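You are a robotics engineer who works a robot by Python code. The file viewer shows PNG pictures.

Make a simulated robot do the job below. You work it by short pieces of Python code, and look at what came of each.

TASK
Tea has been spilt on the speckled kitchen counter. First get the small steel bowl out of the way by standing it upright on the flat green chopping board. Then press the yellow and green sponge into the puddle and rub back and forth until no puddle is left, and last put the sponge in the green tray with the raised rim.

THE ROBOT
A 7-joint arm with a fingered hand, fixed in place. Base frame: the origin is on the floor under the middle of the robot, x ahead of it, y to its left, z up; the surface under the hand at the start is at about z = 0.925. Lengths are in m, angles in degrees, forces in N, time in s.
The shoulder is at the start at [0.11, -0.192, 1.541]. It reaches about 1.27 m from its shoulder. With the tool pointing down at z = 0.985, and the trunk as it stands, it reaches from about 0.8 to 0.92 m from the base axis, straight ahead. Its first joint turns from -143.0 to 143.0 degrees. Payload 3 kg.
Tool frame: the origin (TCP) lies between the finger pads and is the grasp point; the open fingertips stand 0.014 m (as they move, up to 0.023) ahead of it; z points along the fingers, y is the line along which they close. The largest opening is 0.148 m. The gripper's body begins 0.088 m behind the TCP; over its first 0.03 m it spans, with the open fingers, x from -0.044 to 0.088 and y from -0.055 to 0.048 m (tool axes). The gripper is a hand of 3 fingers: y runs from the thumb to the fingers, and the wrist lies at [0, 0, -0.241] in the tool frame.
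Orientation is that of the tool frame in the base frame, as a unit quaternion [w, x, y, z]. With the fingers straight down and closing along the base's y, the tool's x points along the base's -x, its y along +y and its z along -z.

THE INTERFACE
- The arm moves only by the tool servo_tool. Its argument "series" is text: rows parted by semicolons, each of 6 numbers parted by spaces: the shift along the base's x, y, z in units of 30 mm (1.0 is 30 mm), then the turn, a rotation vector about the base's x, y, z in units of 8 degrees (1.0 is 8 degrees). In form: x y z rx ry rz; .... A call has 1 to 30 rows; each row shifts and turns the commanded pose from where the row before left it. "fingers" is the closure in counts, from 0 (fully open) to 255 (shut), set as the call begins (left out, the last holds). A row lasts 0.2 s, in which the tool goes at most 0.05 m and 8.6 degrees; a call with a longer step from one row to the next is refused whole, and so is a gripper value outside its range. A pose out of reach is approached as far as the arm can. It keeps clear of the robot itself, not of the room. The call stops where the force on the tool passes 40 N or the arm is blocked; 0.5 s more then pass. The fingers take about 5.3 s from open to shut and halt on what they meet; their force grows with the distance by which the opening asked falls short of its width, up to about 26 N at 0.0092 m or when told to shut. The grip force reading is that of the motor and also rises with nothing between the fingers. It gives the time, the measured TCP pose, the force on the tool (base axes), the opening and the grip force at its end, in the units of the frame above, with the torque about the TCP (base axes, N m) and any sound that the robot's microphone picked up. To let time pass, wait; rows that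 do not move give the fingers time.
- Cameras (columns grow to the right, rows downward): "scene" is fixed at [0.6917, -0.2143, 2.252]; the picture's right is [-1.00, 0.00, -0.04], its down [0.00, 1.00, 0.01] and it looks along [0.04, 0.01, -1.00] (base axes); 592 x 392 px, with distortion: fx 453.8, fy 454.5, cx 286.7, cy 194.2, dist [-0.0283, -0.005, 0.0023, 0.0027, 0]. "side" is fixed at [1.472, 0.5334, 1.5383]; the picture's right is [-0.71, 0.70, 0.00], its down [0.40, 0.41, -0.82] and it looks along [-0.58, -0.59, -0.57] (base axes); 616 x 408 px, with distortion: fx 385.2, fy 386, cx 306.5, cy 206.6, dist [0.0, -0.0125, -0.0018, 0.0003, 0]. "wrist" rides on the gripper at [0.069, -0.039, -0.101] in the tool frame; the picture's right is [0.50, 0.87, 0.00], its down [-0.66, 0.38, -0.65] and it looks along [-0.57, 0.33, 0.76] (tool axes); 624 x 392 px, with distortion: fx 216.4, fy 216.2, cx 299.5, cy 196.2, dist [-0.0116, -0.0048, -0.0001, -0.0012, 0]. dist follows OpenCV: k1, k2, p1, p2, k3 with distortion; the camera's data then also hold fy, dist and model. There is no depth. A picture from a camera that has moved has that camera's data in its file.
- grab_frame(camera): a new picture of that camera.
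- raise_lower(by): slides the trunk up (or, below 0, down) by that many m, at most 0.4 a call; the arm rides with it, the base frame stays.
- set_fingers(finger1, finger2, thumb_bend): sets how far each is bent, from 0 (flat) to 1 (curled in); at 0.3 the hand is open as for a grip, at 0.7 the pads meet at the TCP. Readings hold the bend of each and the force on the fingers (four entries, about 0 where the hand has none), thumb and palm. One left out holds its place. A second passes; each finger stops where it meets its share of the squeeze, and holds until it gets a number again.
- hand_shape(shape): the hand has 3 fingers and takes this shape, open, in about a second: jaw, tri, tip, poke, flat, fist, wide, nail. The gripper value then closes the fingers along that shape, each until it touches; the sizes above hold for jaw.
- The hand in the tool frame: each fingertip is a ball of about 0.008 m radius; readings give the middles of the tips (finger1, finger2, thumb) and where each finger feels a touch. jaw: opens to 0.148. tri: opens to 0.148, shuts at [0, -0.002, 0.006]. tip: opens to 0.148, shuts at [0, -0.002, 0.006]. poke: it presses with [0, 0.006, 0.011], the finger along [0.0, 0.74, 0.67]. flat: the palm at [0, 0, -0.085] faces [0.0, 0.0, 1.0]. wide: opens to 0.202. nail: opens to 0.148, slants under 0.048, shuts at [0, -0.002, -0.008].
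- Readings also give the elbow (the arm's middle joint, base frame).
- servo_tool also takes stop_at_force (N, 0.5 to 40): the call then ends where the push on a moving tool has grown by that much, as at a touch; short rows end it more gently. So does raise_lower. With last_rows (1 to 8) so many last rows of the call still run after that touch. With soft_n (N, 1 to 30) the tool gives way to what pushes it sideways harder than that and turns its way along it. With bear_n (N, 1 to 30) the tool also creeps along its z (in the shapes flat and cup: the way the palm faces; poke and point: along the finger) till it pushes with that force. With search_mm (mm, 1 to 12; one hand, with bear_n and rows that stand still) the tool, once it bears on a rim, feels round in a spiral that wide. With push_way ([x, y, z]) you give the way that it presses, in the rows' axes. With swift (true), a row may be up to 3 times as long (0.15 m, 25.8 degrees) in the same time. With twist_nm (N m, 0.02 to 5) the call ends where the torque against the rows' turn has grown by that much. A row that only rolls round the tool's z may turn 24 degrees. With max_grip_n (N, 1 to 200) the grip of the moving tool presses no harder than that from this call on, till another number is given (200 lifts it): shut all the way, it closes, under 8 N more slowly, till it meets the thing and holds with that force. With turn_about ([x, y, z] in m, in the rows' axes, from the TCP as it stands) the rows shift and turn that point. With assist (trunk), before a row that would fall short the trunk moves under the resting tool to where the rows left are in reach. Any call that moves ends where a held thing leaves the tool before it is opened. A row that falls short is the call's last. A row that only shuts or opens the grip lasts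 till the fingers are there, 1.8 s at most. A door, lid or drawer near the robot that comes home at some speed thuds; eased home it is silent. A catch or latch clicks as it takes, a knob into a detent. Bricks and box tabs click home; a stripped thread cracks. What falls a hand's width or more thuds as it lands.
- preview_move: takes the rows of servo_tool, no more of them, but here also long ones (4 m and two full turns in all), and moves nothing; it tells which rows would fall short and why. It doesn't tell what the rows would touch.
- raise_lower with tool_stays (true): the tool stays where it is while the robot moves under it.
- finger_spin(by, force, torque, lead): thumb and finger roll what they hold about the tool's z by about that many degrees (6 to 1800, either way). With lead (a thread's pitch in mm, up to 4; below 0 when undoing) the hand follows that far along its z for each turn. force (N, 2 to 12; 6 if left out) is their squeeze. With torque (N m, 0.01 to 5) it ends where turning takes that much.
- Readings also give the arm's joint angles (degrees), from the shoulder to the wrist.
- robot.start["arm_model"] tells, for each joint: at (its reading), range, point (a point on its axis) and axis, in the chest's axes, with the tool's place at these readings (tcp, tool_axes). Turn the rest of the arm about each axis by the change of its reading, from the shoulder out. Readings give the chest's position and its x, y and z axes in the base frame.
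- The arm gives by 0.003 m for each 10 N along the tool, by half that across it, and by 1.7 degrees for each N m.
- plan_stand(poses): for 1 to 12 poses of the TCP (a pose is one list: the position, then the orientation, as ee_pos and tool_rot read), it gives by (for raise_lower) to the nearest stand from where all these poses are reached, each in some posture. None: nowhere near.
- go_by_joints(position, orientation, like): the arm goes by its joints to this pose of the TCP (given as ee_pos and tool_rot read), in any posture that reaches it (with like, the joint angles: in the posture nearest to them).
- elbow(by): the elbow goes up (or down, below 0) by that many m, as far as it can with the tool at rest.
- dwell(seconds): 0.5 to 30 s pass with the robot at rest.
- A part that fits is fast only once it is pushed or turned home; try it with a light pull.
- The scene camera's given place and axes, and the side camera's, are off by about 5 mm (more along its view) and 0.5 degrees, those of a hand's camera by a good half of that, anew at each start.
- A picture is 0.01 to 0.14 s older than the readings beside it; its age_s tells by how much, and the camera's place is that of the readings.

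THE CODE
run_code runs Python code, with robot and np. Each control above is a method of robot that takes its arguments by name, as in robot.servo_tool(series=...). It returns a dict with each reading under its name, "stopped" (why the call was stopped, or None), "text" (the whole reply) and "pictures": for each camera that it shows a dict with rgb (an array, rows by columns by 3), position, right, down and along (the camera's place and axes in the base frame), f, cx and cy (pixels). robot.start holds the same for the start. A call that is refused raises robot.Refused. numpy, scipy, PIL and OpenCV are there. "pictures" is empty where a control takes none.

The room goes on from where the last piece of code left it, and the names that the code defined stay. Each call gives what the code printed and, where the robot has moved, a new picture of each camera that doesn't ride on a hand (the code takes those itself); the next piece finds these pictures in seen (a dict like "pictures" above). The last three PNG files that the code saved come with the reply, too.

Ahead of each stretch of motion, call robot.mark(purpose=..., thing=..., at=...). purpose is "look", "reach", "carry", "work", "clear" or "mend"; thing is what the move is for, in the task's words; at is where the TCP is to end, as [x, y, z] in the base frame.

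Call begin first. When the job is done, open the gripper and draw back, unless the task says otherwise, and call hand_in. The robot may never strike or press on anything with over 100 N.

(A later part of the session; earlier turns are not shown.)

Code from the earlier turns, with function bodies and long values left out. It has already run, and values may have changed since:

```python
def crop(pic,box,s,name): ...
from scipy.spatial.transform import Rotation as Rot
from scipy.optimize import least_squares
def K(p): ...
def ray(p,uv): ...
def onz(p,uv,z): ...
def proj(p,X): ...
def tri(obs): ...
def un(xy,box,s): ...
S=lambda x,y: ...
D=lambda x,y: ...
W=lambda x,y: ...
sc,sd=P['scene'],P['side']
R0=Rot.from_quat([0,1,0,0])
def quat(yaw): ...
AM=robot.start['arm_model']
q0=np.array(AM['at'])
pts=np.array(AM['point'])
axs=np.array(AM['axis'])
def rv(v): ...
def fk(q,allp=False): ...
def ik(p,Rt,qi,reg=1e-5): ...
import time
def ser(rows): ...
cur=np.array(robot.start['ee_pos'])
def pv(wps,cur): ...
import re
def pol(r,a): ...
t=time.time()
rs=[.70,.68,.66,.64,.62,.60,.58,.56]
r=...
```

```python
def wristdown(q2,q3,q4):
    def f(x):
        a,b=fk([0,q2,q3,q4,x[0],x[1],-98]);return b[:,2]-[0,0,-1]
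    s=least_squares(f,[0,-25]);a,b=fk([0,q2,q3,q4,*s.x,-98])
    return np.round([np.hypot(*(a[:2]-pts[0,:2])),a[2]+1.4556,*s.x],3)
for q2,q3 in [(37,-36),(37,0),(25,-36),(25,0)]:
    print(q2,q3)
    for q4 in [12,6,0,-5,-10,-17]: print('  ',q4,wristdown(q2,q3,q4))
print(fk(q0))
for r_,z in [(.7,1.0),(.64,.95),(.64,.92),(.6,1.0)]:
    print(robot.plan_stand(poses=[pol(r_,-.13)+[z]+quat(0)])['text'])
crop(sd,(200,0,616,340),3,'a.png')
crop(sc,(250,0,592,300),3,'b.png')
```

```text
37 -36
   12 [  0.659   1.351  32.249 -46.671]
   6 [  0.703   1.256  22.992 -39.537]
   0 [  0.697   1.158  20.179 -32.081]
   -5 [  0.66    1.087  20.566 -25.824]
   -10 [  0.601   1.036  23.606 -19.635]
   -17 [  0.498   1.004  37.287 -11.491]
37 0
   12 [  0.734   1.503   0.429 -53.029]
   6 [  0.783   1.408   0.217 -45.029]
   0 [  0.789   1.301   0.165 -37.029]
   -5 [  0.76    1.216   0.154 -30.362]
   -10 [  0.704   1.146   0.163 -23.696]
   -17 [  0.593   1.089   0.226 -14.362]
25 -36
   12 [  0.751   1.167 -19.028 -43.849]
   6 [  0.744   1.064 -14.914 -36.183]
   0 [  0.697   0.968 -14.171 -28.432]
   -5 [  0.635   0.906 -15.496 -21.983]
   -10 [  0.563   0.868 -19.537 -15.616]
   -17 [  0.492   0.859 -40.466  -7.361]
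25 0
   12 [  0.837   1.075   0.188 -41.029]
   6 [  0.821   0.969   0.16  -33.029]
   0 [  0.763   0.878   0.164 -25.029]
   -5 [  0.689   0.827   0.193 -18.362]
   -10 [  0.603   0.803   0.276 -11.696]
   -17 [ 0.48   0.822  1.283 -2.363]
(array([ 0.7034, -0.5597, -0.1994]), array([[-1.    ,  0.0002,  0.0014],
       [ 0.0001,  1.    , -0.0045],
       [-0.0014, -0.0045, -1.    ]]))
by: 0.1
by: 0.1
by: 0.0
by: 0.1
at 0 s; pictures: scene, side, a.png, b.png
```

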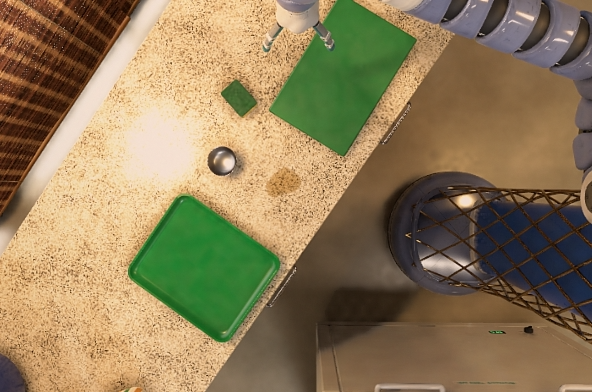

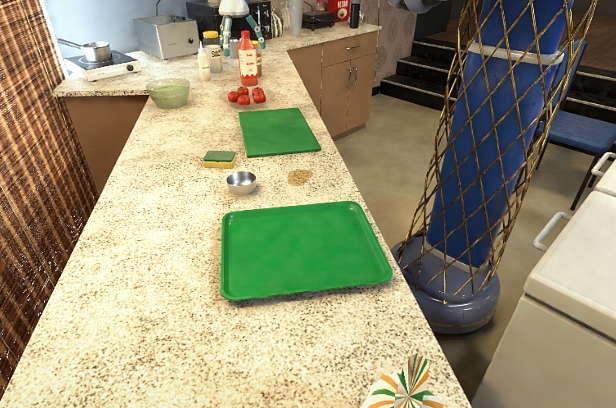

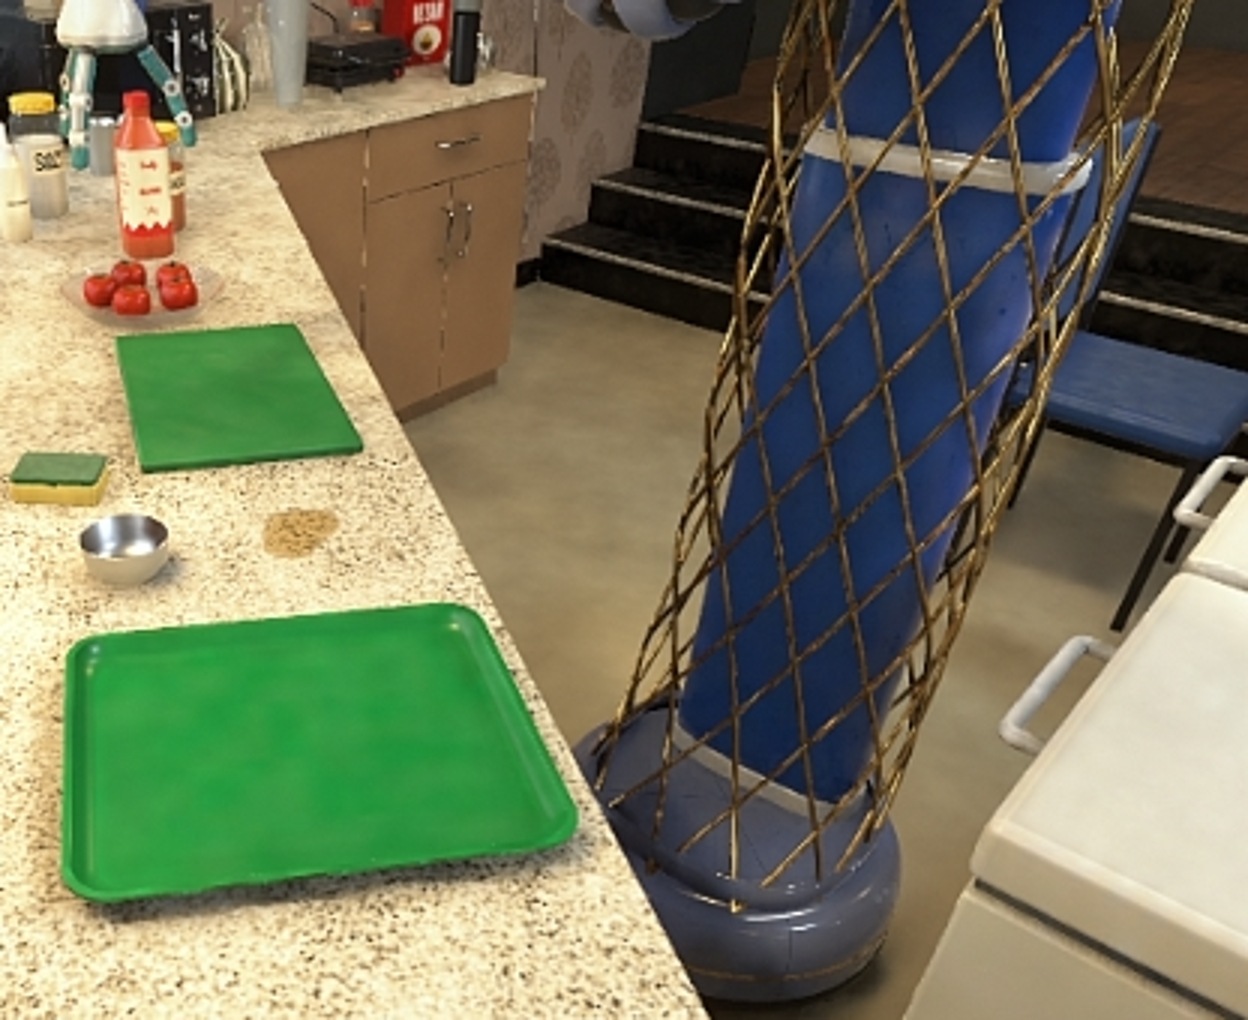

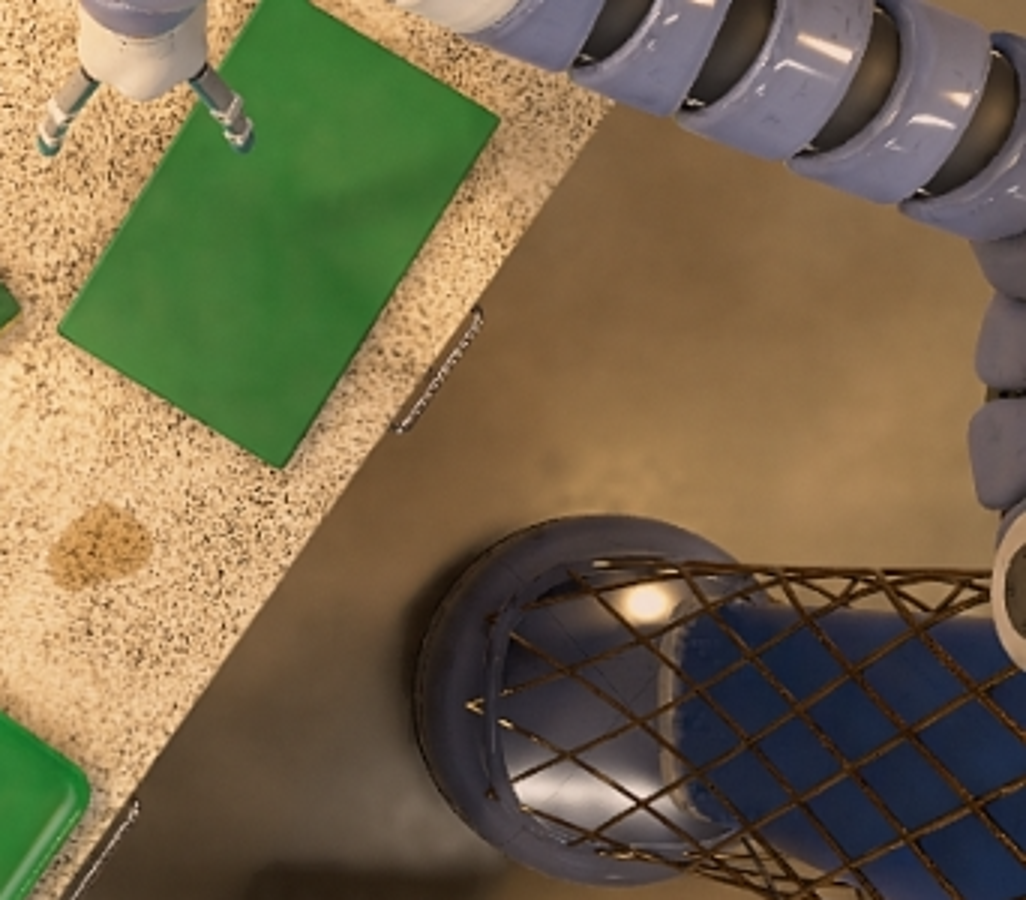

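```python
# sub-joint chain at the start posture
def U(v): return np.array(v)/np.linalg.norm(v)
Lk=0.0798
sub=[(0,pts[0],U(axs[0]))]
def back(j,n,dir_after):
    a=U(axs[j]);p=pts[j].copy();d=U(dir_after);out=[(j,p.copy(),a)]
    for k in range(n-1):
        d=rv(-a*np.radians(q0[j]))@d;p=p-Lk*d;out.insert(0,(j,p.copy(),a))
    return out,rv(-a*np.radians(q0[j]))@d
s6,d5=back(5,3,axs[6]);s4,d3=back(3,4,axs[4]);s3,d2=back(2,2,d3);s2,d1=back(1,3,d2)
print(d5,axs[4],d1)
sub+=s2+s3+s4+[(4,pts[4],U(axs[4]))]+s6+[(6,pts[6],U(axs[6]))]
print([round(np.linalg.norm(sub[i+1][1]-sub[i][1]),4) for i in range(len(sub)-1)])
def fk(q,allp=False):
    R=np.eye(3);t=np.zeros(3);out=[]
    for j,p,a in sub:
        out.append(R@p+t)
        Ri=rv(a*np.radians(q[j]-q0[j]))
        t=t+R@(p-Ri@p);R=R@Ri
    p=R@np.array(AM['tcp'])+t;Rt=R@np.array(AM['tool_axes']).T
    return (p,Rt,np.array(out)) if allp else (p,Rt)
for q2,q3 in [(37,-36),(37,0),(25,-36),(25,0),(10,-36),(10,0),(0,0),(-10,0)]:
    print(q2,q3)
    for q4 in [36,28,20,12,6,0,-5,-10,-17]:
        w_=wristdown(q2,q3,q4)
        if abs(w_[3])<42: print('  ',q4,w_)
```

```text
[ 0.8706 -0.1239  0.4762] [ 0.8706 -0.1238  0.4762] [ 0.0013 -0.0028 -1.    ]
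[np.float64(0.0848), np.float64(0.0798), np.float64(0.0798), np.float64(0.0794), np.float64(0.0798), np.float64(0.0789), np.float64(0.0798), np.float64(0.0798), np.float64(0.0798), np.float64(0.0795), np.float64(0.0675), np.float64(0.0798), np.float64(0.0798), np.float64(0.06)]
37 -36
   36 [  0.107   1.373 157.281 -39.138]
   6 [  0.702   1.256  22.992 -39.537]
   0 [  0.735   1.13   20.179 -32.081]
   -5 [  0.73    1.024  20.566 -25.824]
   -10 [  0.699   0.926  23.606 -19.635]
   -17 [  0.621   0.817  37.287 -11.491]
37 0
   36 [  0.073   1.37  179.846 -34.97 ]
   0 [  0.832   1.27    0.165 -37.029]
   -5 [  0.838   1.157   0.154 -30.362]
   -10 [  0.814   1.046   0.163 -23.696]
   -17 [  0.732   0.909   0.226 -14.363]
25 -36
   6 [  0.734   1.036 -14.915 -36.183]
   0 [  0.714   0.903 -14.171 -28.432]
   -5 [  0.667   0.798 -15.497 -21.983]
   -10 [  0.594   0.707 -19.538 -15.616]
   -17 [  0.46    0.615 -40.467  -7.361]
25 0
   12 [  0.812   1.078   0.187 -41.029]
   6 [  0.824   0.943   0.159 -33.029]
   0 [  0.793   0.808   0.163 -25.029]
   -5 [  0.735   0.707   0.192 -18.363]
   -10 [  0.652   0.624   0.275 -11.696]
   -17 [ 0.506  0.551  1.282 -2.363]
10 -36
   36 [   0.424    1.    -106.71   -40.288]
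   28 [  0.547   0.989 -85.648 -41.487]
   20 [  0.632   0.93  -66.767 -38.845]
   12 [  0.664   0.838 -56.894 -33.687]
   6 [  0.653   0.761 -55.371 -29.183]
   0 [  0.615   0.688 -58.627 -24.78 ]
   -5 [  0.566   0.637 -65.265 -21.614]
   -10 [  0.505   0.6   -75.637 -19.354]
   -17 [  0.41    0.577 -94.344 -18.513]
10 0
   20 [  0.638   0.742   0.171 -36.696]
   12 [  0.593   0.567   0.165 -26.029]
   6 [  0.511   0.453   0.199 -18.029]
   0 [  0.396   0.369   0.323 -10.029]
   -5 [ 0.282  0.328  0.925 -3.363]
   -10 [ 0.163  0.319 -0.941  3.305]
   -17 [ 0.004  0.358 -0.264 12.638]
0 0
   28 [  0.445   0.666   0.175 -37.362]
   20 [  0.393   0.499   0.165 -26.696]
   12 [  0.27    0.361   0.219 -16.029]
   6 [ 0.144  0.295  0.399 -8.029]
   0 [ 0.003  0.272 62.318 -0.06 ]
   -5 [ 0.118  0.288 -0.479  6.638]
   -10 [ 0.229  0.333 -0.254 13.304]
   -17 [ 0.353  0.44  -0.176 22.638]
-10 0
   36 [  0.241   0.679   0.177 -38.029]
   28 [  0.184   0.521   0.163 -27.362]
   20 [  0.06    0.393   0.211 -16.696]
   12 [ 0.113  0.324  0.523 -6.029]
   6 [ 0.257  0.323 -1.577  1.972]
   0 [ 0.394  0.367 -0.326  9.971]
   -5 [ 0.492  0.435 -0.212 16.638]
   -10 [ 0.569  0.524 -0.173 23.304]
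   -17 [ 0.63   0.673 -0.163 32.638]
at 0 s; pictures: none, as the robot has not moved
```

```python
from scipy.interpolate import BSpline
last=robot.start
def Rof(r):
    w,x,y,z=r['tool_rot'];return Rot.from_quat([x,y,z,w])
def yawof(r): return (Rof(r)*R0.inv()).as_rotvec(degrees=True)
def path(ctrl,yaw=None,vmax=.04,nmin=3,yaw_span=(0,1)):
    c=np.array([last['ee_pos']]+[list(x) for x in ctrl],float);n=len(c);k=min(2,n-1)
    kn=np.r_[[0]*k,np.linspace(0,1,n-k+1),[1]*k];X=BSpline(kn,c,k)(np.linspace(0,1,600))
    s=np.r_[0,np.cumsum(np.linalg.norm(np.diff(X,axis=0),axis=1))];L=s[-1]
    N=nmin
    while True:
        u=(np.arange(N)+.5)/N;v=np.sin(np.pi/2*np.clip(np.minimum(u,1-u)/.3,0,1));v=v/v.sum()
        if v.max()*L<=vmax or N==30:break
        N+=1
    f=np.r_[0,np.cumsum(v)];Q=np.stack([np.interp(f*L,s,X[:,i]) for i in range(3)],1)
    dr=np.zeros(3) if yaw is None else (Rot.from_euler('z',yaw,degrees=True)*R0*Rof(last).inv()).as_rotvec(degrees=True)
    g=np.clip((f-yaw_span[0])/(yaw_span[1]-yaw_span[0]),0,1)
    return np.c_[np.diff(Q,axis=0),np.outer(np.diff(g),dr)]
def show(r):
    global last
    last=r;print(r['text'])
def go(rows,**kw):
    p=robot.preview_move(series=ser(rows))
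    if 'short by' in p['text']:
        print('NOT MOVED',p['text']);return False
    show(robot.servo_tool(series=ser(rows),**kw));return True
rows=path([[.83,-.51,1.22],[.925,-.297,1.10],[.925,-.297,1.015]],yaw=0,vmax=.045)
print(len(rows))
robot.mark(purpose='reach',thing='small steel bowl',at=[.925,-.297,.957])
if go(rows,fingers=50):
    pw1=robot.grab_frame(camera='wrist')['pictures']['wrist']
    crop(pw1,(0,0,624,392),2,'c.png')
```

```text
13
time_s: 4.1
ee_pos: [0.9251, -0.2943, 1.0185]
tool_rot: [-0.001, 0.001, 1.0, 0.0]
ft_force: [-0.2, 0.9, -0.7]
ft_torque: [0.0, -0.03, 0.0]
gripper_width: 0.1177
grip_force: 0.0
shape: jaw
bend: [0.38, 0.38, 0.38]
finger forces: [0.1, 0.0, 0.0, 0.0, 0.0, 0.0]
fingertips: [[0.059, 0.0341, 0.0059], [-0.0588, 0.0341, 0.006], [-0.0003, -0.069, 0.0058]]
joint angles: [31.6, 31.7, -16.9, -1.6, 2.8, -29.3, -88.0]
elbow: [0.6677, -0.301, 1.3767]
joints allow a turn about the tool's z of: [270.0, -80.0]
trunk travel left (down, up): [-0.658, 0.232]
chest position: [0.0028, -0.0026, 1.4555]
chest axes: [[1.0, 0.0, -0.0025], [0.0, 1.0, 0.0018], [0.0025, -0.0018, 1.0]]
at 4 s; pictures: scene, side, c.png
```

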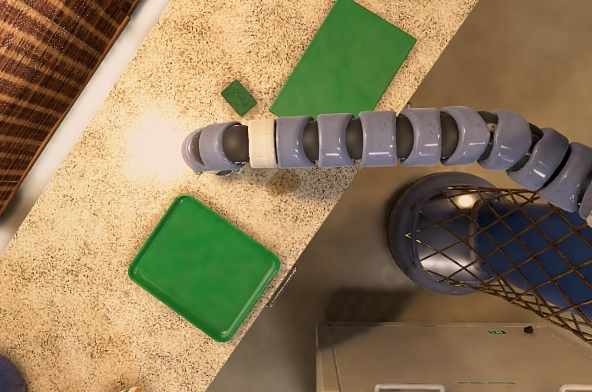

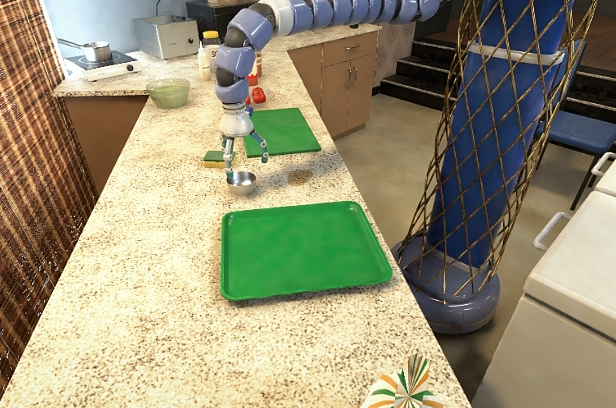

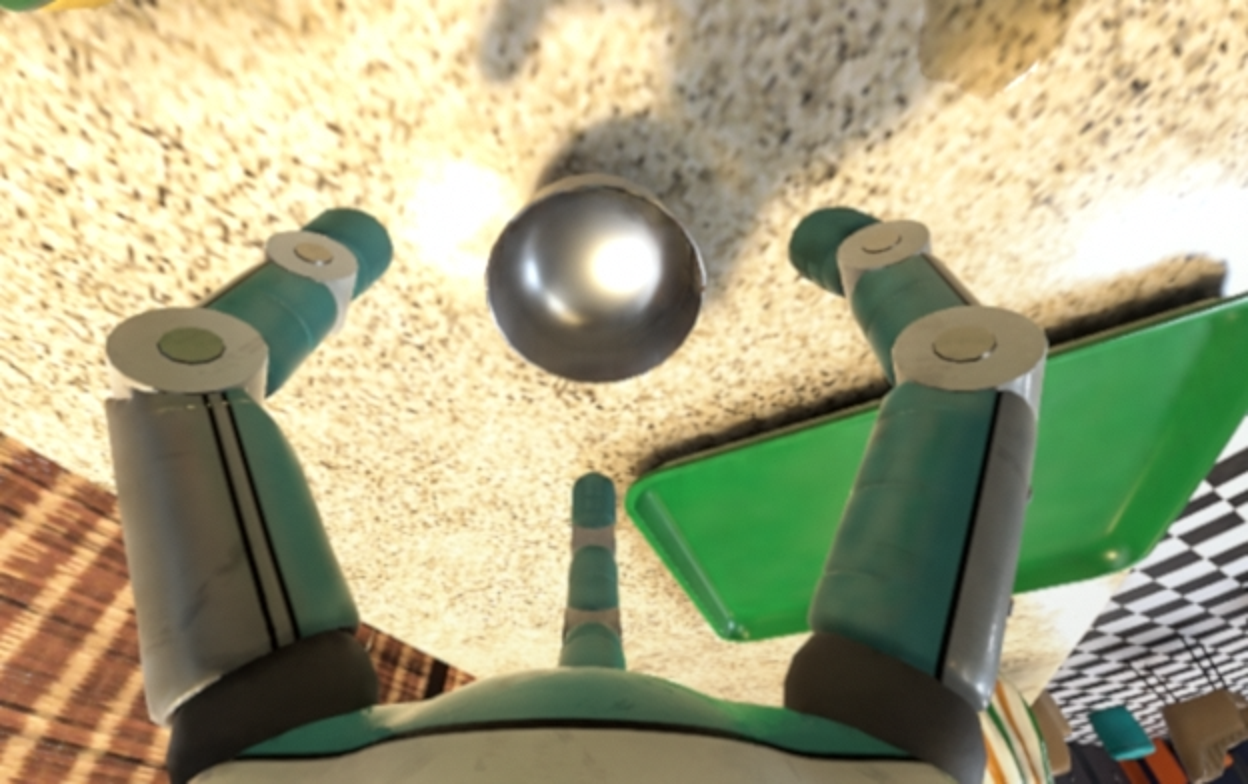

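```python
rim=[W(*q) for q in [(486,280),(500,235),(535,203),(595,184),(650,197),(690,233),(706,280),(690,335),(650,370),(600,382),(545,371),(503,335)]]
for z in [.96,.965,.97]:
    X=np.array([onz(pw1,q,z) for q in rim])[:,:2]
    s=least_squares(lambda c:np.linalg.norm(X-c[:2],axis=1)-c[2],[.92,-.29,.04]);print(z,s.x,np.abs(s.fun).max())
tips=np.array(last['ee_pos'])+Rof(last).apply(last['fingertips'])
print(proj(pw1,tips)*2+.5, pw1['position'])
print((proj(seen['side'],tips)-[200,110]+.5)*9)
crop(seen['side'],(200,110,300,210),9,'a.png')
```

```text
0.96 [ 0.9305 -0.2915  0.0435] 0.0005911656399028298
0.965 [ 0.9281 -0.2928  0.0421] 0.0005723148895984825
0.97 [ 0.9257 -0.2942  0.0407] 0.0005534640896051254
[[830.3067 259.0854]
 [597.4892 499.8187]
 [357.1452 257.7737]] [ 0.8563 -0.3334  1.1168]
[[582.936  470.9558]
 [279.0785 600.7103]
 [244.046  424.2311]]
at 4 s; pictures: a.png
```

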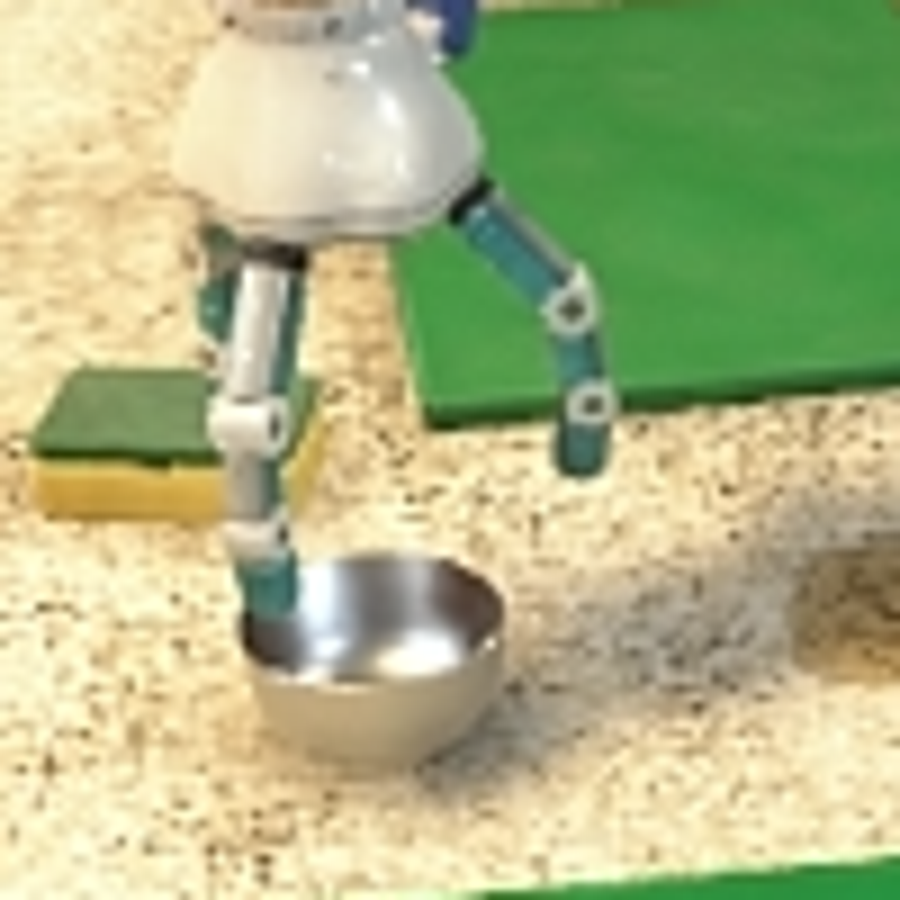

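```python
robot.mark(purpose='reach',thing='small steel bowl',at=[.928,-.293,.958])
if go(path([[.928,-.292,.959]],vmax=.02)):
    show(robot.servo_tool(series='0 0 0 0 0 0',fingers=255,max_grip_n=10))
    pw2=robot.grab_frame(camera='wrist')['pictures']['wrist']
    crop(pw2,(0,0,624,392),2,'c.png')
    crop(robot.grab_frame(camera='side')['pictures']['side'],(200,110,300,210),9,'a.png')
```

```text
time_s: 5.4
ee_pos: [0.9285, -0.2933, 0.9595]
tool_rot: [-0.001, 0.001, 1.0, 0.0]
ft_force: [1.0, 0.6, -1.5]
ft_torque: [-0.02, 0.0, 0.01]
gripper_width: 0.1177
grip_force: 0.0
shape: jaw
bend: [0.38, 0.38, 0.38]
finger forces: [0.0, 0.0, 0.0, 0.0, 0.1, 0.0]
fingertips: [[0.059, 0.0341, 0.0059], [-0.0588, 0.0341, 0.006], [-0.0003, -0.069, 0.0058]]
joint angles: [25.6, 29.2, -12.7, -0.4, -0.9, -28.8, -90.2]
elbow: [0.6751, -0.2921, 1.3231]
joints allow a turn about the tool's z of: [270.0, -80.0]
trunk travel left (down, up): [-0.658, 0.232]
chest position: [0.0027, -0.0025, 1.4555]
chest axes: [[1.0, -0.0001, -0.0024], [0.0001, 1.0, 0.0017], [0.0024, -0.0017, 1.0]]
time_s: 11.1
ee_pos: [0.9281, -0.2933, 0.9594]
tool_rot: [-0.001, 0.001, 1.0, 0.0]
ft_force: [0.7, 0.3, 0.8]
mean force: [0.03, 0.05, -0.05]
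ft_torque: [-0.02, 0.01, -0.01]
gripper_width: 0.0322
grip_force: 0.0
shape: jaw
bend: [0.7, 0.7, 0.51]
finger forces: [0.0, 0.0, 0.0, 0.0, 0.0, 0.0]
fingertips: [[0.0064, 0.002, 0.0071], [-0.0066, 0.0021, 0.007], [-0.0001, -0.0441, 0.0071]]
joint angles: [25.8, 29.3, -12.8, -0.4, -0.9, -28.8, -90.1]
elbow: [0.6742, -0.2953, 1.3265]
joints allow a turn about the tool's z of: [270.0, -80.0]
trunk travel left (down, up): [-0.658, 0.232]
chest position: [0.0027, -0.0025, 1.4555]
chest axes: [[1.0, 0.0, -0.0024], [0.0, 1.0, 0.0017], [0.0024, -0.0017, 1.0]]
at 12 s; pictures: scene, side, c.png, a.png
```

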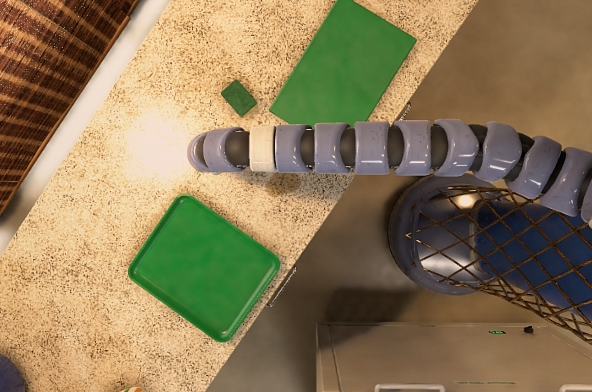

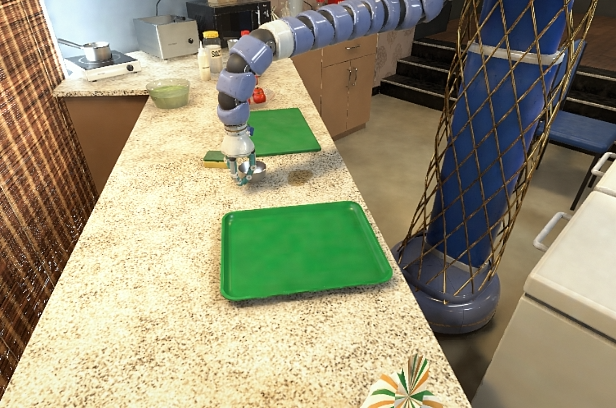

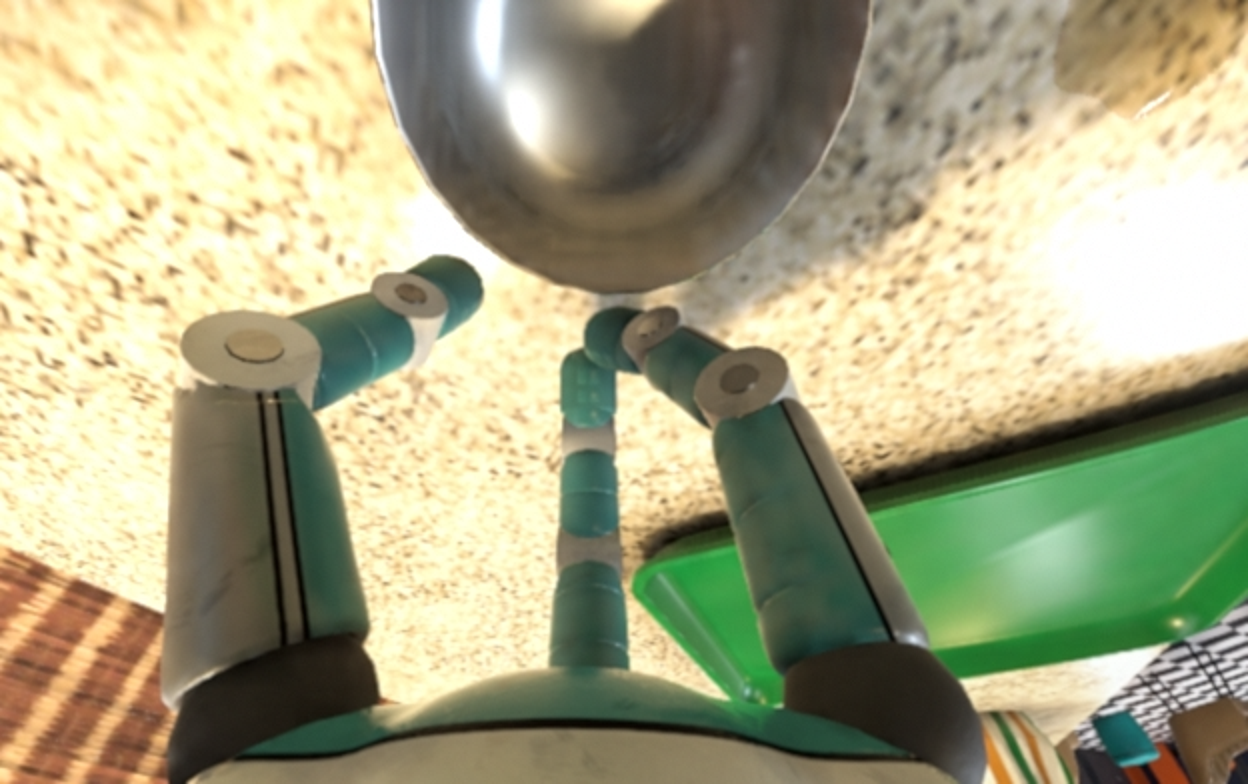

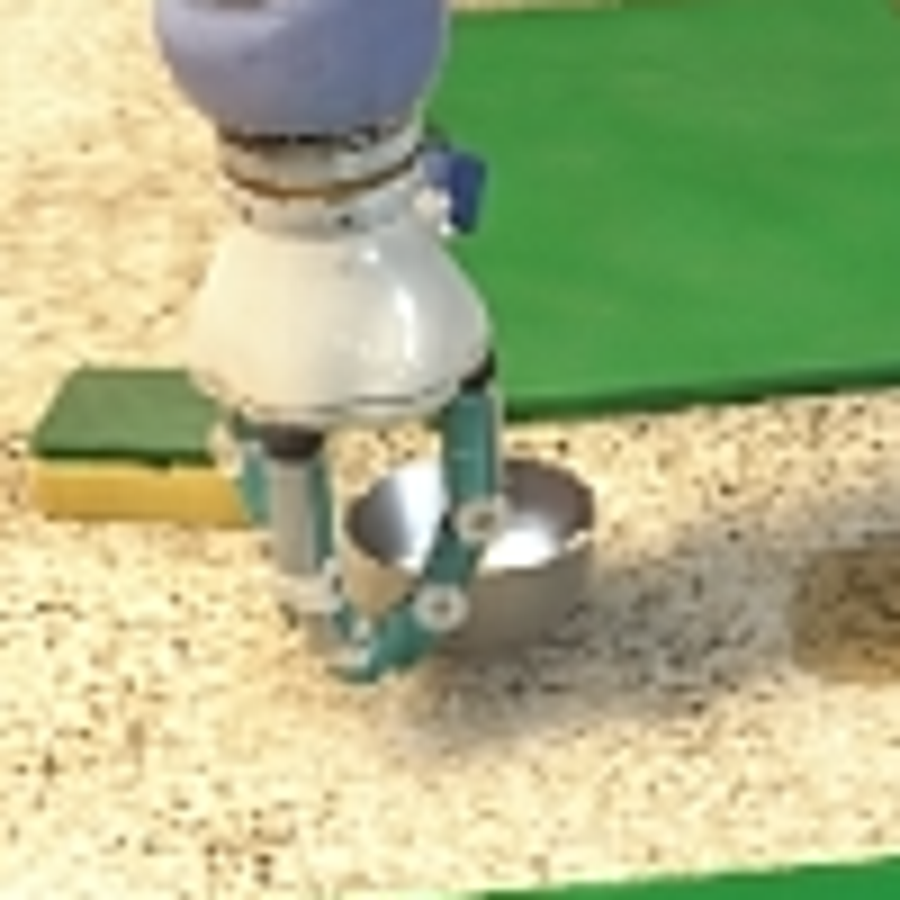

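```python
rim=[W(*q) for q in [(372,10),(380,75),(400,140),(432,195),(490,252),(560,285),(625,294),(690,281),(760,236),(825,160),(858,90),(872,15)]]
for z in [.955,.96,.965,.97]:
    X=np.array([onz(pw2,q,z) for q in rim])[:,:2]
    s=least_squares(lambda c:np.linalg.norm(X-c[:2],axis=1)-c[2],[.88,-.32,.04]);print(z,s.x,np.abs(s.fun).max(), onz(sd,un((470,515),(200,110),9),z), onz(sd,D(395,340),z))
tips=np.array(last['ee_pos'])+Rof(last).apply(last['fingertips']);print(tips)
print(proj(pw2,tips)*2+.5)
crop(sd,(220,165,265,202),24,'a.png')
```

```text
0.955 [ 0.8645 -0.325   0.0474] 0.0005805564118113865 [ 0.8485 -0.349   0.955 ] [ 0.9149 -0.3156  0.955 ]
0.96 [ 0.8643 -0.3254  0.0451] 0.0005527785662761825 [ 0.8539 -0.3415  0.96  ] [ 0.9196 -0.3083  0.96  ]
0.965 [ 0.8641 -0.3258  0.0429] 0.0005250007179544297 [ 0.8592 -0.3339  0.965 ] [ 0.9244 -0.3011  0.965 ]
0.97 [ 0.8638 -0.3261  0.0406] 0.0004972228677197141 [ 0.8646 -0.3263  0.97  ] [ 0.9292 -0.2938  0.97  ]
[[ 0.9217 -0.2913  0.9523]
 [ 0.9347 -0.2912  0.9524]
 [ 0.9281 -0.3374  0.9523]]
[[616.1713 347.5739]
 [595.0561 377.1823]
 [459.9685 295.4482]]
at 12 s; pictures: a.png
```

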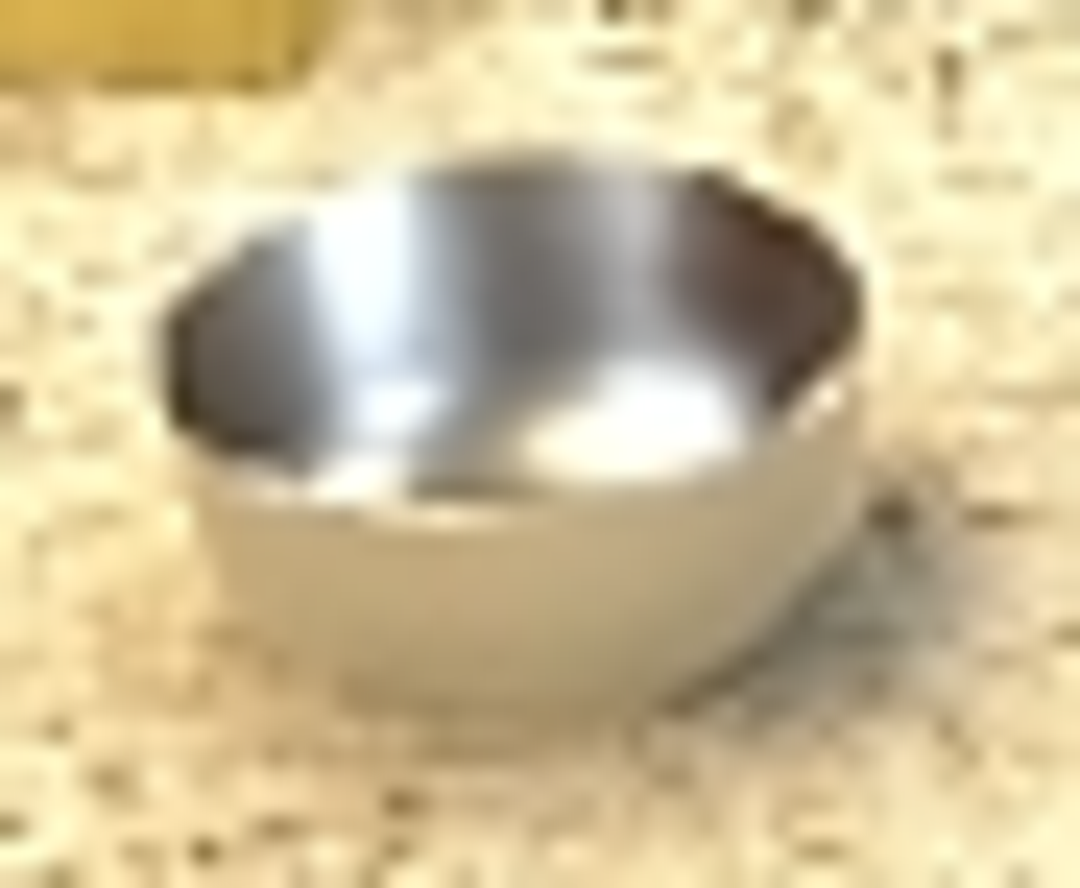

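```python
robot.mark(purpose='mend',thing='small steel bowl',at=[.8645,-.326,.9625])
show(robot.hand_shape(shape='tri'))
if last['gripper_width']>.13 and go(path([[.8648,-.3258,.9625]],vmax=.014),fingers=42):
    show(robot.servo_tool(series='0 0 0 0 0 0',fingers=125,max_grip_n=8))
pw3=robot.grab_frame(camera='wrist')['pictures']['wrist']
crop(pw3,(0,0,624,392),2,'c.png')
crop(robot.grab_frame(camera='side')['pictures']['side'],(200,110,300,210),9,'a.png')
```

```text
time_s: 12.8
ee_pos: [0.9281, -0.2933, 0.9594]
tool_rot: [-0.001, 0.001, 1.0, 0.0]
ft_force: [-0.2, -0.9, -0.5]
ft_torque: [0.01, -0.01, -0.02]
gripper_width: 0.1385
grip_force: 0.1
shape: tri
bend: [0.31, 0.31, 0.32]
finger forces: [0.1, 0.0, 0.0, 0.1, 0.1, 0.0]
fingertips: [[0.0688, 0.0401, 0.007], [-0.0693, 0.0406, 0.0072], [-0.0003, -0.0788, 0.0068]]
joint angles: [25.8, 29.3, -12.8, -0.4, -0.9, -28.8, -90.1]
elbow: [0.6742, -0.2953, 1.3265]
trunk travel left (down, up): [-0.658, 0.232]
chest position: [0.0027, -0.0025, 1.4555]
chest axes: [[1.0, 0.0, -0.0024], [0.0, 1.0, 0.0017], [0.0024, -0.0017, 1.0]]
time_s: 15.2
ee_pos: [0.8631, -0.3258, 0.9595]
tool_rot: [-0.003, -0.002, 1.0, -0.001]
ft_force: [0.4, 1.0, 2.6]
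ft_torque: [-0.15, 0.09, 0.0]
gripper_width: 0.1234
grip_force: 0.2
shape: tri
bend: [0.37, 0.37, 0.37]
finger forces: [0.1, 0.1, 0.1, 0.1, 0.0, 0.0]
fingertips: [[0.0602, 0.0347, 0.0064], [-0.0606, 0.0353, 0.0057], [0.0005, -0.0699, 0.0055]]
joint angles: [49.9, 32.6, -27.9, -4.5, 6.4, -25.6, -86.0]
elbow: [0.6213, -0.3394, 1.3602]
joints allow a turn about the tool's z of: [270.0, -80.0]
trunk travel left (down, up): [-0.658, 0.232]
chest position: [0.0046, -0.0019, 1.4543]
chest axes: [[1.0, -0.0009, -0.0023], [0.0009, 1.0, 0.0018], [0.0023, -0.0018, 1.0]]
time_s: 17.1
ee_pos: [0.8639, -0.3248, 0.9614]
tool_rot: [0.0, 0.0, 1.0, 0.001]
ft_force: [0.2, 0.6, -0.1]
mean force: [-0.01, -0.05, 0.24]
ft_torque: [-0.01, -0.02, 0.01]
gripper_width: 0.0783
grip_force: 8.4
shape: tri
bend: [0.51, 0.5, 0.47]
finger forces: [7.7, 7.6, 0.1, 0.1, 5.7, 0.1]
fingertips: [[0.039, 0.0212, 0.006], [-0.0396, 0.0212, 0.006], [0.0001, -0.0499, 0.0055]]
touch: [[0.0335, 0.0193, 0.0048], [-0.0351, 0.0202, 0.0048], [-0.0002, -0.0433, 0.0039]]
joint angles: [52.0, 31.1, -28.7, -2.8, 2.8, -26.8, -85.1]
elbow: [0.6178, -0.3423, 1.3447]
joints allow a turn about the tool's z of: [270.0, -80.0]
trunk travel left (down, up): [-0.658, 0.232]
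chest position: [0.0024, -0.0029, 1.4557]
chest axes: [[1.0, 0.0, -0.0022], [0.0, 1.0, 0.002], [0.0022, -0.002, 1.0]]
at 17 s; pictures: scene, side, c.png, a.png
```

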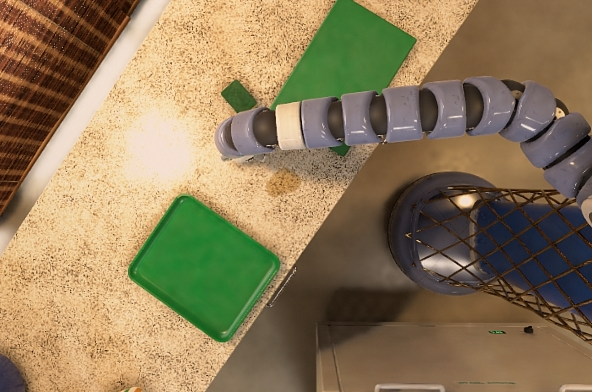

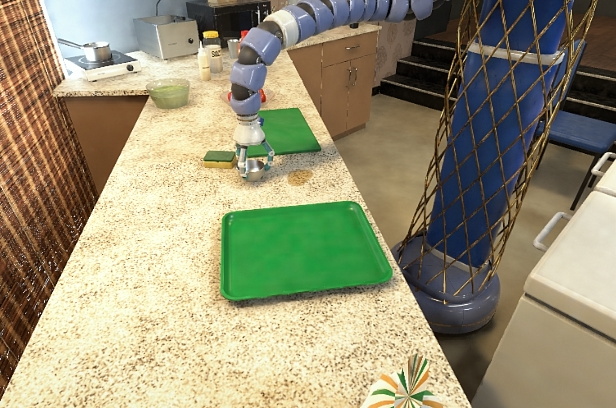

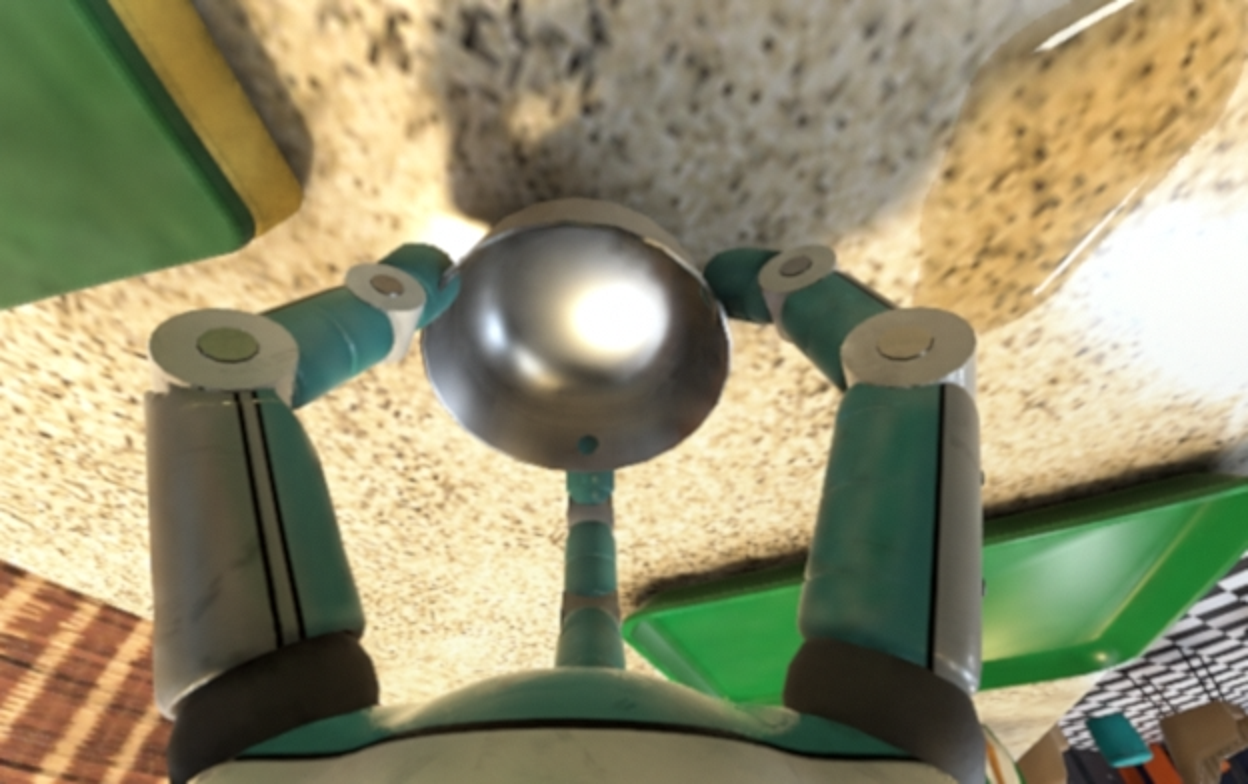

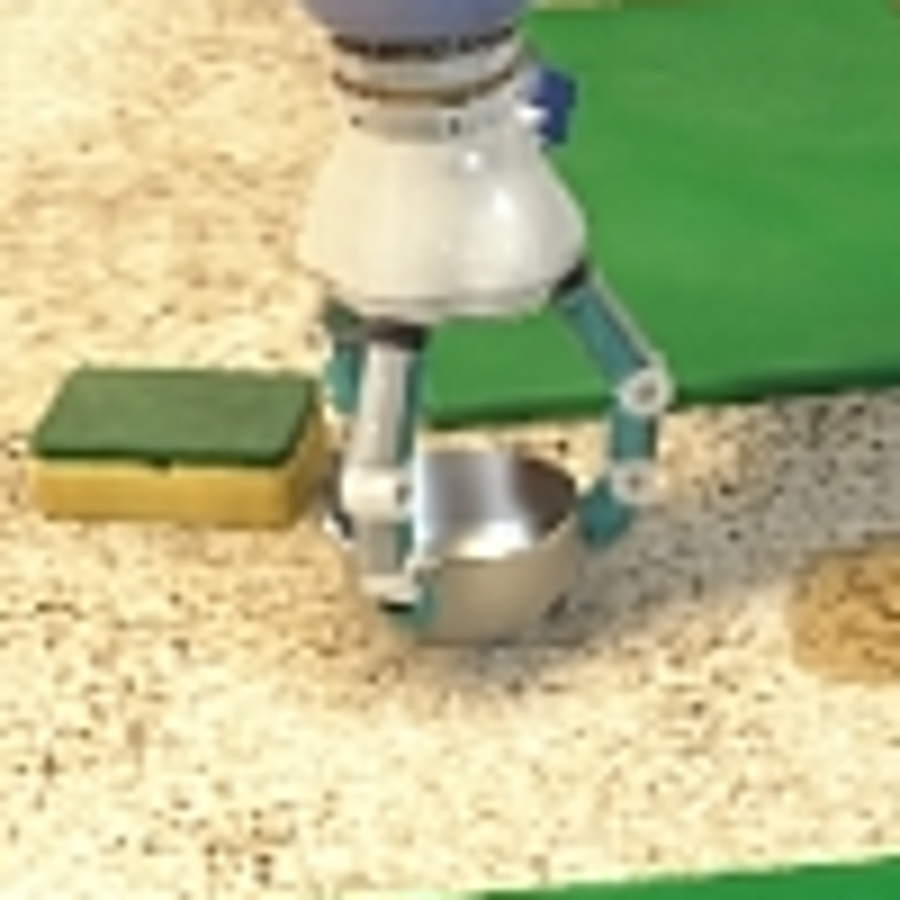

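```python
g=robot.grab_frame(camera='wrist')['pictures']['wrist']
d=np.abs(g['rgb'][95:240,205:370].astype(float)-pw3['rgb'][95:240,205:370]).mean();print('change',d)
def reach(p,trunk,yaw=0,qi=None):
    pc=np.array(p)-[.0024,-.0029,1.4556+trunk]
    Rc=np.array(last['chest axes'])
    q,e=ik(Rc@pc,Rc@(Rot.from_euler('z',yaw,degrees=True)*R0).as_matrix(),np.array(last['joint angles'] if qi is None else qi));return np.round(q),round(e*1000,1)
for z in [1.03,1.01,.975]: print(z,reach([.655,-.508,z],.19))
if d<8:
    robot.mark(purpose='carry',thing='small steel bowl',at=[.655,-.508,.975])
    show(robot.raise_lower(by=0.19))
    pw4=robot.grab_frame(camera='wrist')['pictures']['wrist']
    crop(pw4,(0,0,624,392),2,'c.png')
```

```text
change 0.9875026123301985
1.03 (array([  71.,   37.,  -36.,  -15.,   33.,  -14., -116.]), np.float64(6.4))
1.01 (array([  71.,   36.,  -36.,  -16.,   31.,  -12., -116.]), np.float64(0.0))
0.975 (array([  78.,   32.,  -36.,  -13.,   10.,  -14., -103.]), np.float64(0.0))
time_s: 20.0
ee_pos: [0.8645, -0.3261, 1.1507]
tool_rot: [0.0, 0.0, 1.0, 0.001]
ft_force: [-0.2, -0.2, -0.1]
ft_torque: [0.01, 0.0, 0.02]
gripper_width: 0.0782
grip_force: 7.6
shape: tri
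bend: [0.51, 0.5, 0.47]
finger forces: [7.8, 8.0, 0.0, 0.0, 4.2, 0.0]
fingertips: [[0.0374, 0.0219, 0.0055], [-0.0408, 0.0219, 0.0058], [0.0001, -0.0499, 0.0055]]
touch: [[0.0322, 0.0188, 0.005], [-0.0353, 0.0198, 0.0051], [0.0001, -0.0437, 0.0051]]
joint angles: [52.1, 31.1, -28.8, -2.7, 2.7, -26.9, -85.1]
elbow: [0.616, -0.3454, 1.534]
trunk travel left (down, up): [-0.848, 0.042]
chest position: [0.0041, -0.0036, 1.6448]
chest axes: [[1.0, 0.0, -0.0022], [0.0, 1.0, 0.0019], [0.0022, -0.0019, 1.0]]
at 20 s; pictures: scene, side, c.png
```

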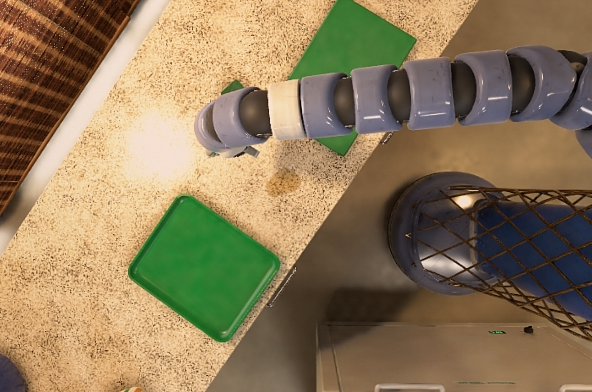

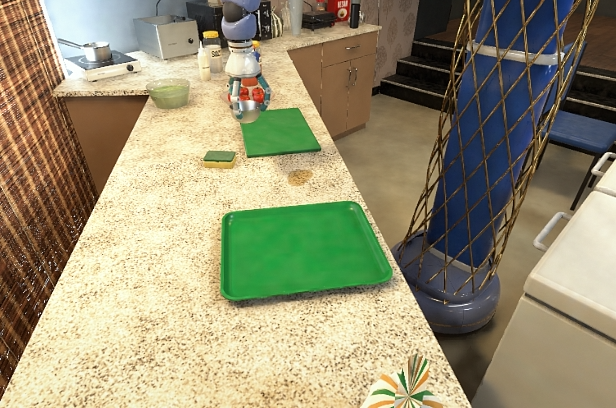

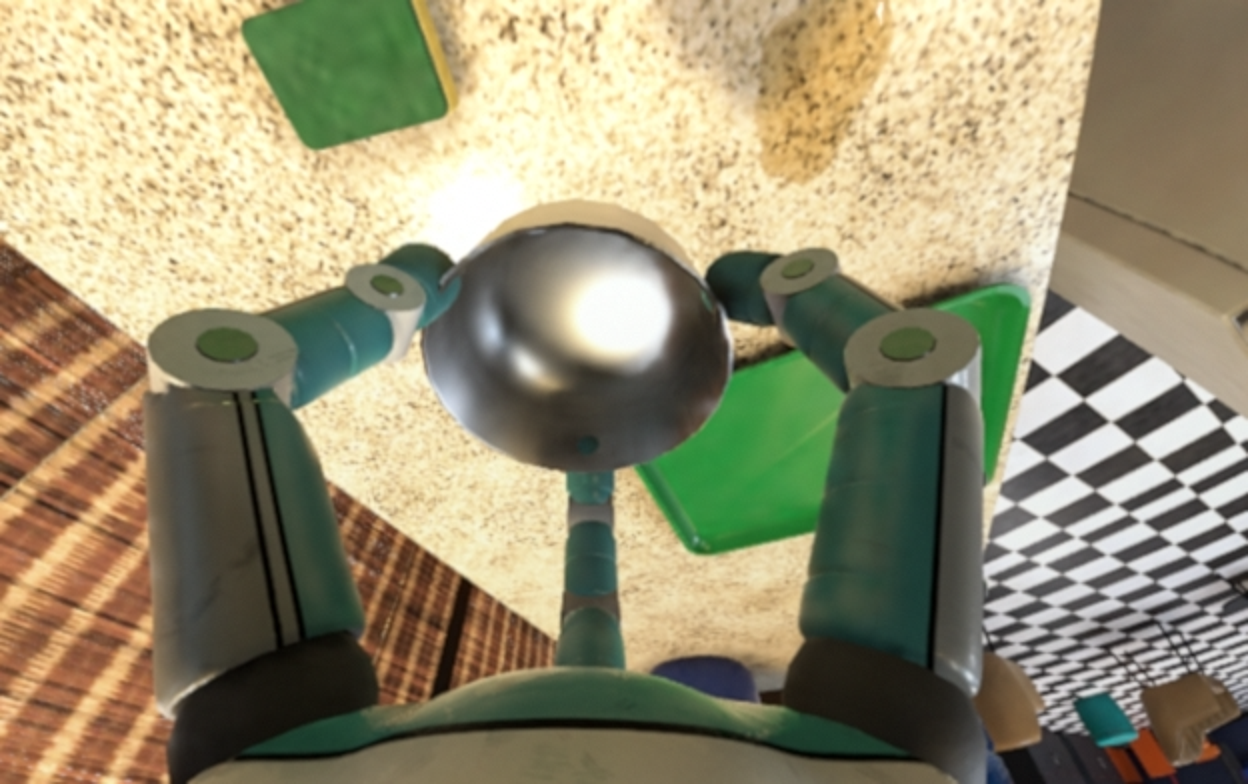

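```python
robot.mark(purpose='carry',thing='small steel bowl',at=[.655,-.508,.975])
if go(path([[.70,-.48,1.055],[.657,-.508,1.012],[.655,-.508,.992]],vmax=.03)):
    go([[0,0,-.004,0,0,0]]*2+[[0,0,-.002,0,0,0]]*7,stop_at_force=2.5)
pw4=robot.grab_frame(camera='wrist')['pictures']['wrist']
crop(pw4,(0,0,624,392),2,'c.png')
crop(robot.grab_frame(camera='side')['pictures']['side'],(225,70,325,170),9,'a.png')
```

```text
time_s: 23.3
ee_pos: [0.6527, -0.5072, 0.9918]
tool_rot: [0.0, 0.0, 1.0, 0.002]
ft_force: [0.2, -0.5, -0.1]
ft_torque: [-0.02, 0.01, 0.01]
gripper_width: 0.078
grip_force: 7.9
shape: tri
bend: [0.5, 0.5, 0.48]
finger forces: [8.0, 8.1, 0.0, 0.0, 3.4, 0.0]
fingertips: [[0.0398, 0.0228, 0.0055], [-0.0393, 0.0232, 0.0058], [-0.0006, -0.0491, 0.0049]]
touch: [[0.0336, 0.0207, 0.0058], [-0.0341, 0.0209, 0.0054], [-0.0003, -0.0429, 0.0043]]
joint angles: [67.8, 35.8, -33.8, -16.6, 29.5, -11.3, -116.2]
elbow: [0.537, -0.4491, 1.5078]
joints allow a turn about the tool's z of: [290.0, -60.0]
trunk travel left (down, up): [-0.848, 0.042]
chest position: [0.002, -0.0036, 1.6447]
chest axes: [[1.0, -0.0001, -0.0017], [0.0001, 1.0, 0.0025], [0.0017, -0.0025, 1.0]]
time_s: 25.6
ee_pos: [0.653, -0.5083, 0.9746]
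tool_rot: [0.001, 0.0, 1.0, 0.001]
ft_force: [0.1, 0.8, -0.1]
ft_torque: [0.0, 0.02, -0.02]
gripper_width: 0.0779
grip_force: 6.5
shape: tri
bend: [0.5, 0.5, 0.48]
finger forces: [8.2, 8.0, 0.0, 0.1, 3.3, 0.0]
fingertips: [[0.0387, 0.0215, 0.006], [-0.0397, 0.0232, 0.0064], [-0.0006, -0.0491, 0.0049]]
touch: [[0.0337, 0.0209, 0.0049], [-0.0349, 0.0209, 0.005], [0.0, -0.0429, 0.0044]]
joint angles: [70.7, 34.1, -33.8, -15.2, 19.7, -11.8, -109.9]
elbow: [0.5269, -0.4613, 1.4867]
joints allow a turn about the tool's z of: [280.0, -60.0]
trunk travel left (down, up): [-0.848, 0.042]
chest position: [0.0021, -0.0038, 1.6446]
chest axes: [[1.0, -0.0001, -0.0017], [0.0001, 1.0, 0.0026], [0.0017, -0.0026, 1.0]]
stopped in row 9: the force on the tool changed by as much as was asked; the commanded pose now lies on the row's line, as far along as the tool got
at 26 s; pictures: scene, side, c.png, a.png
```

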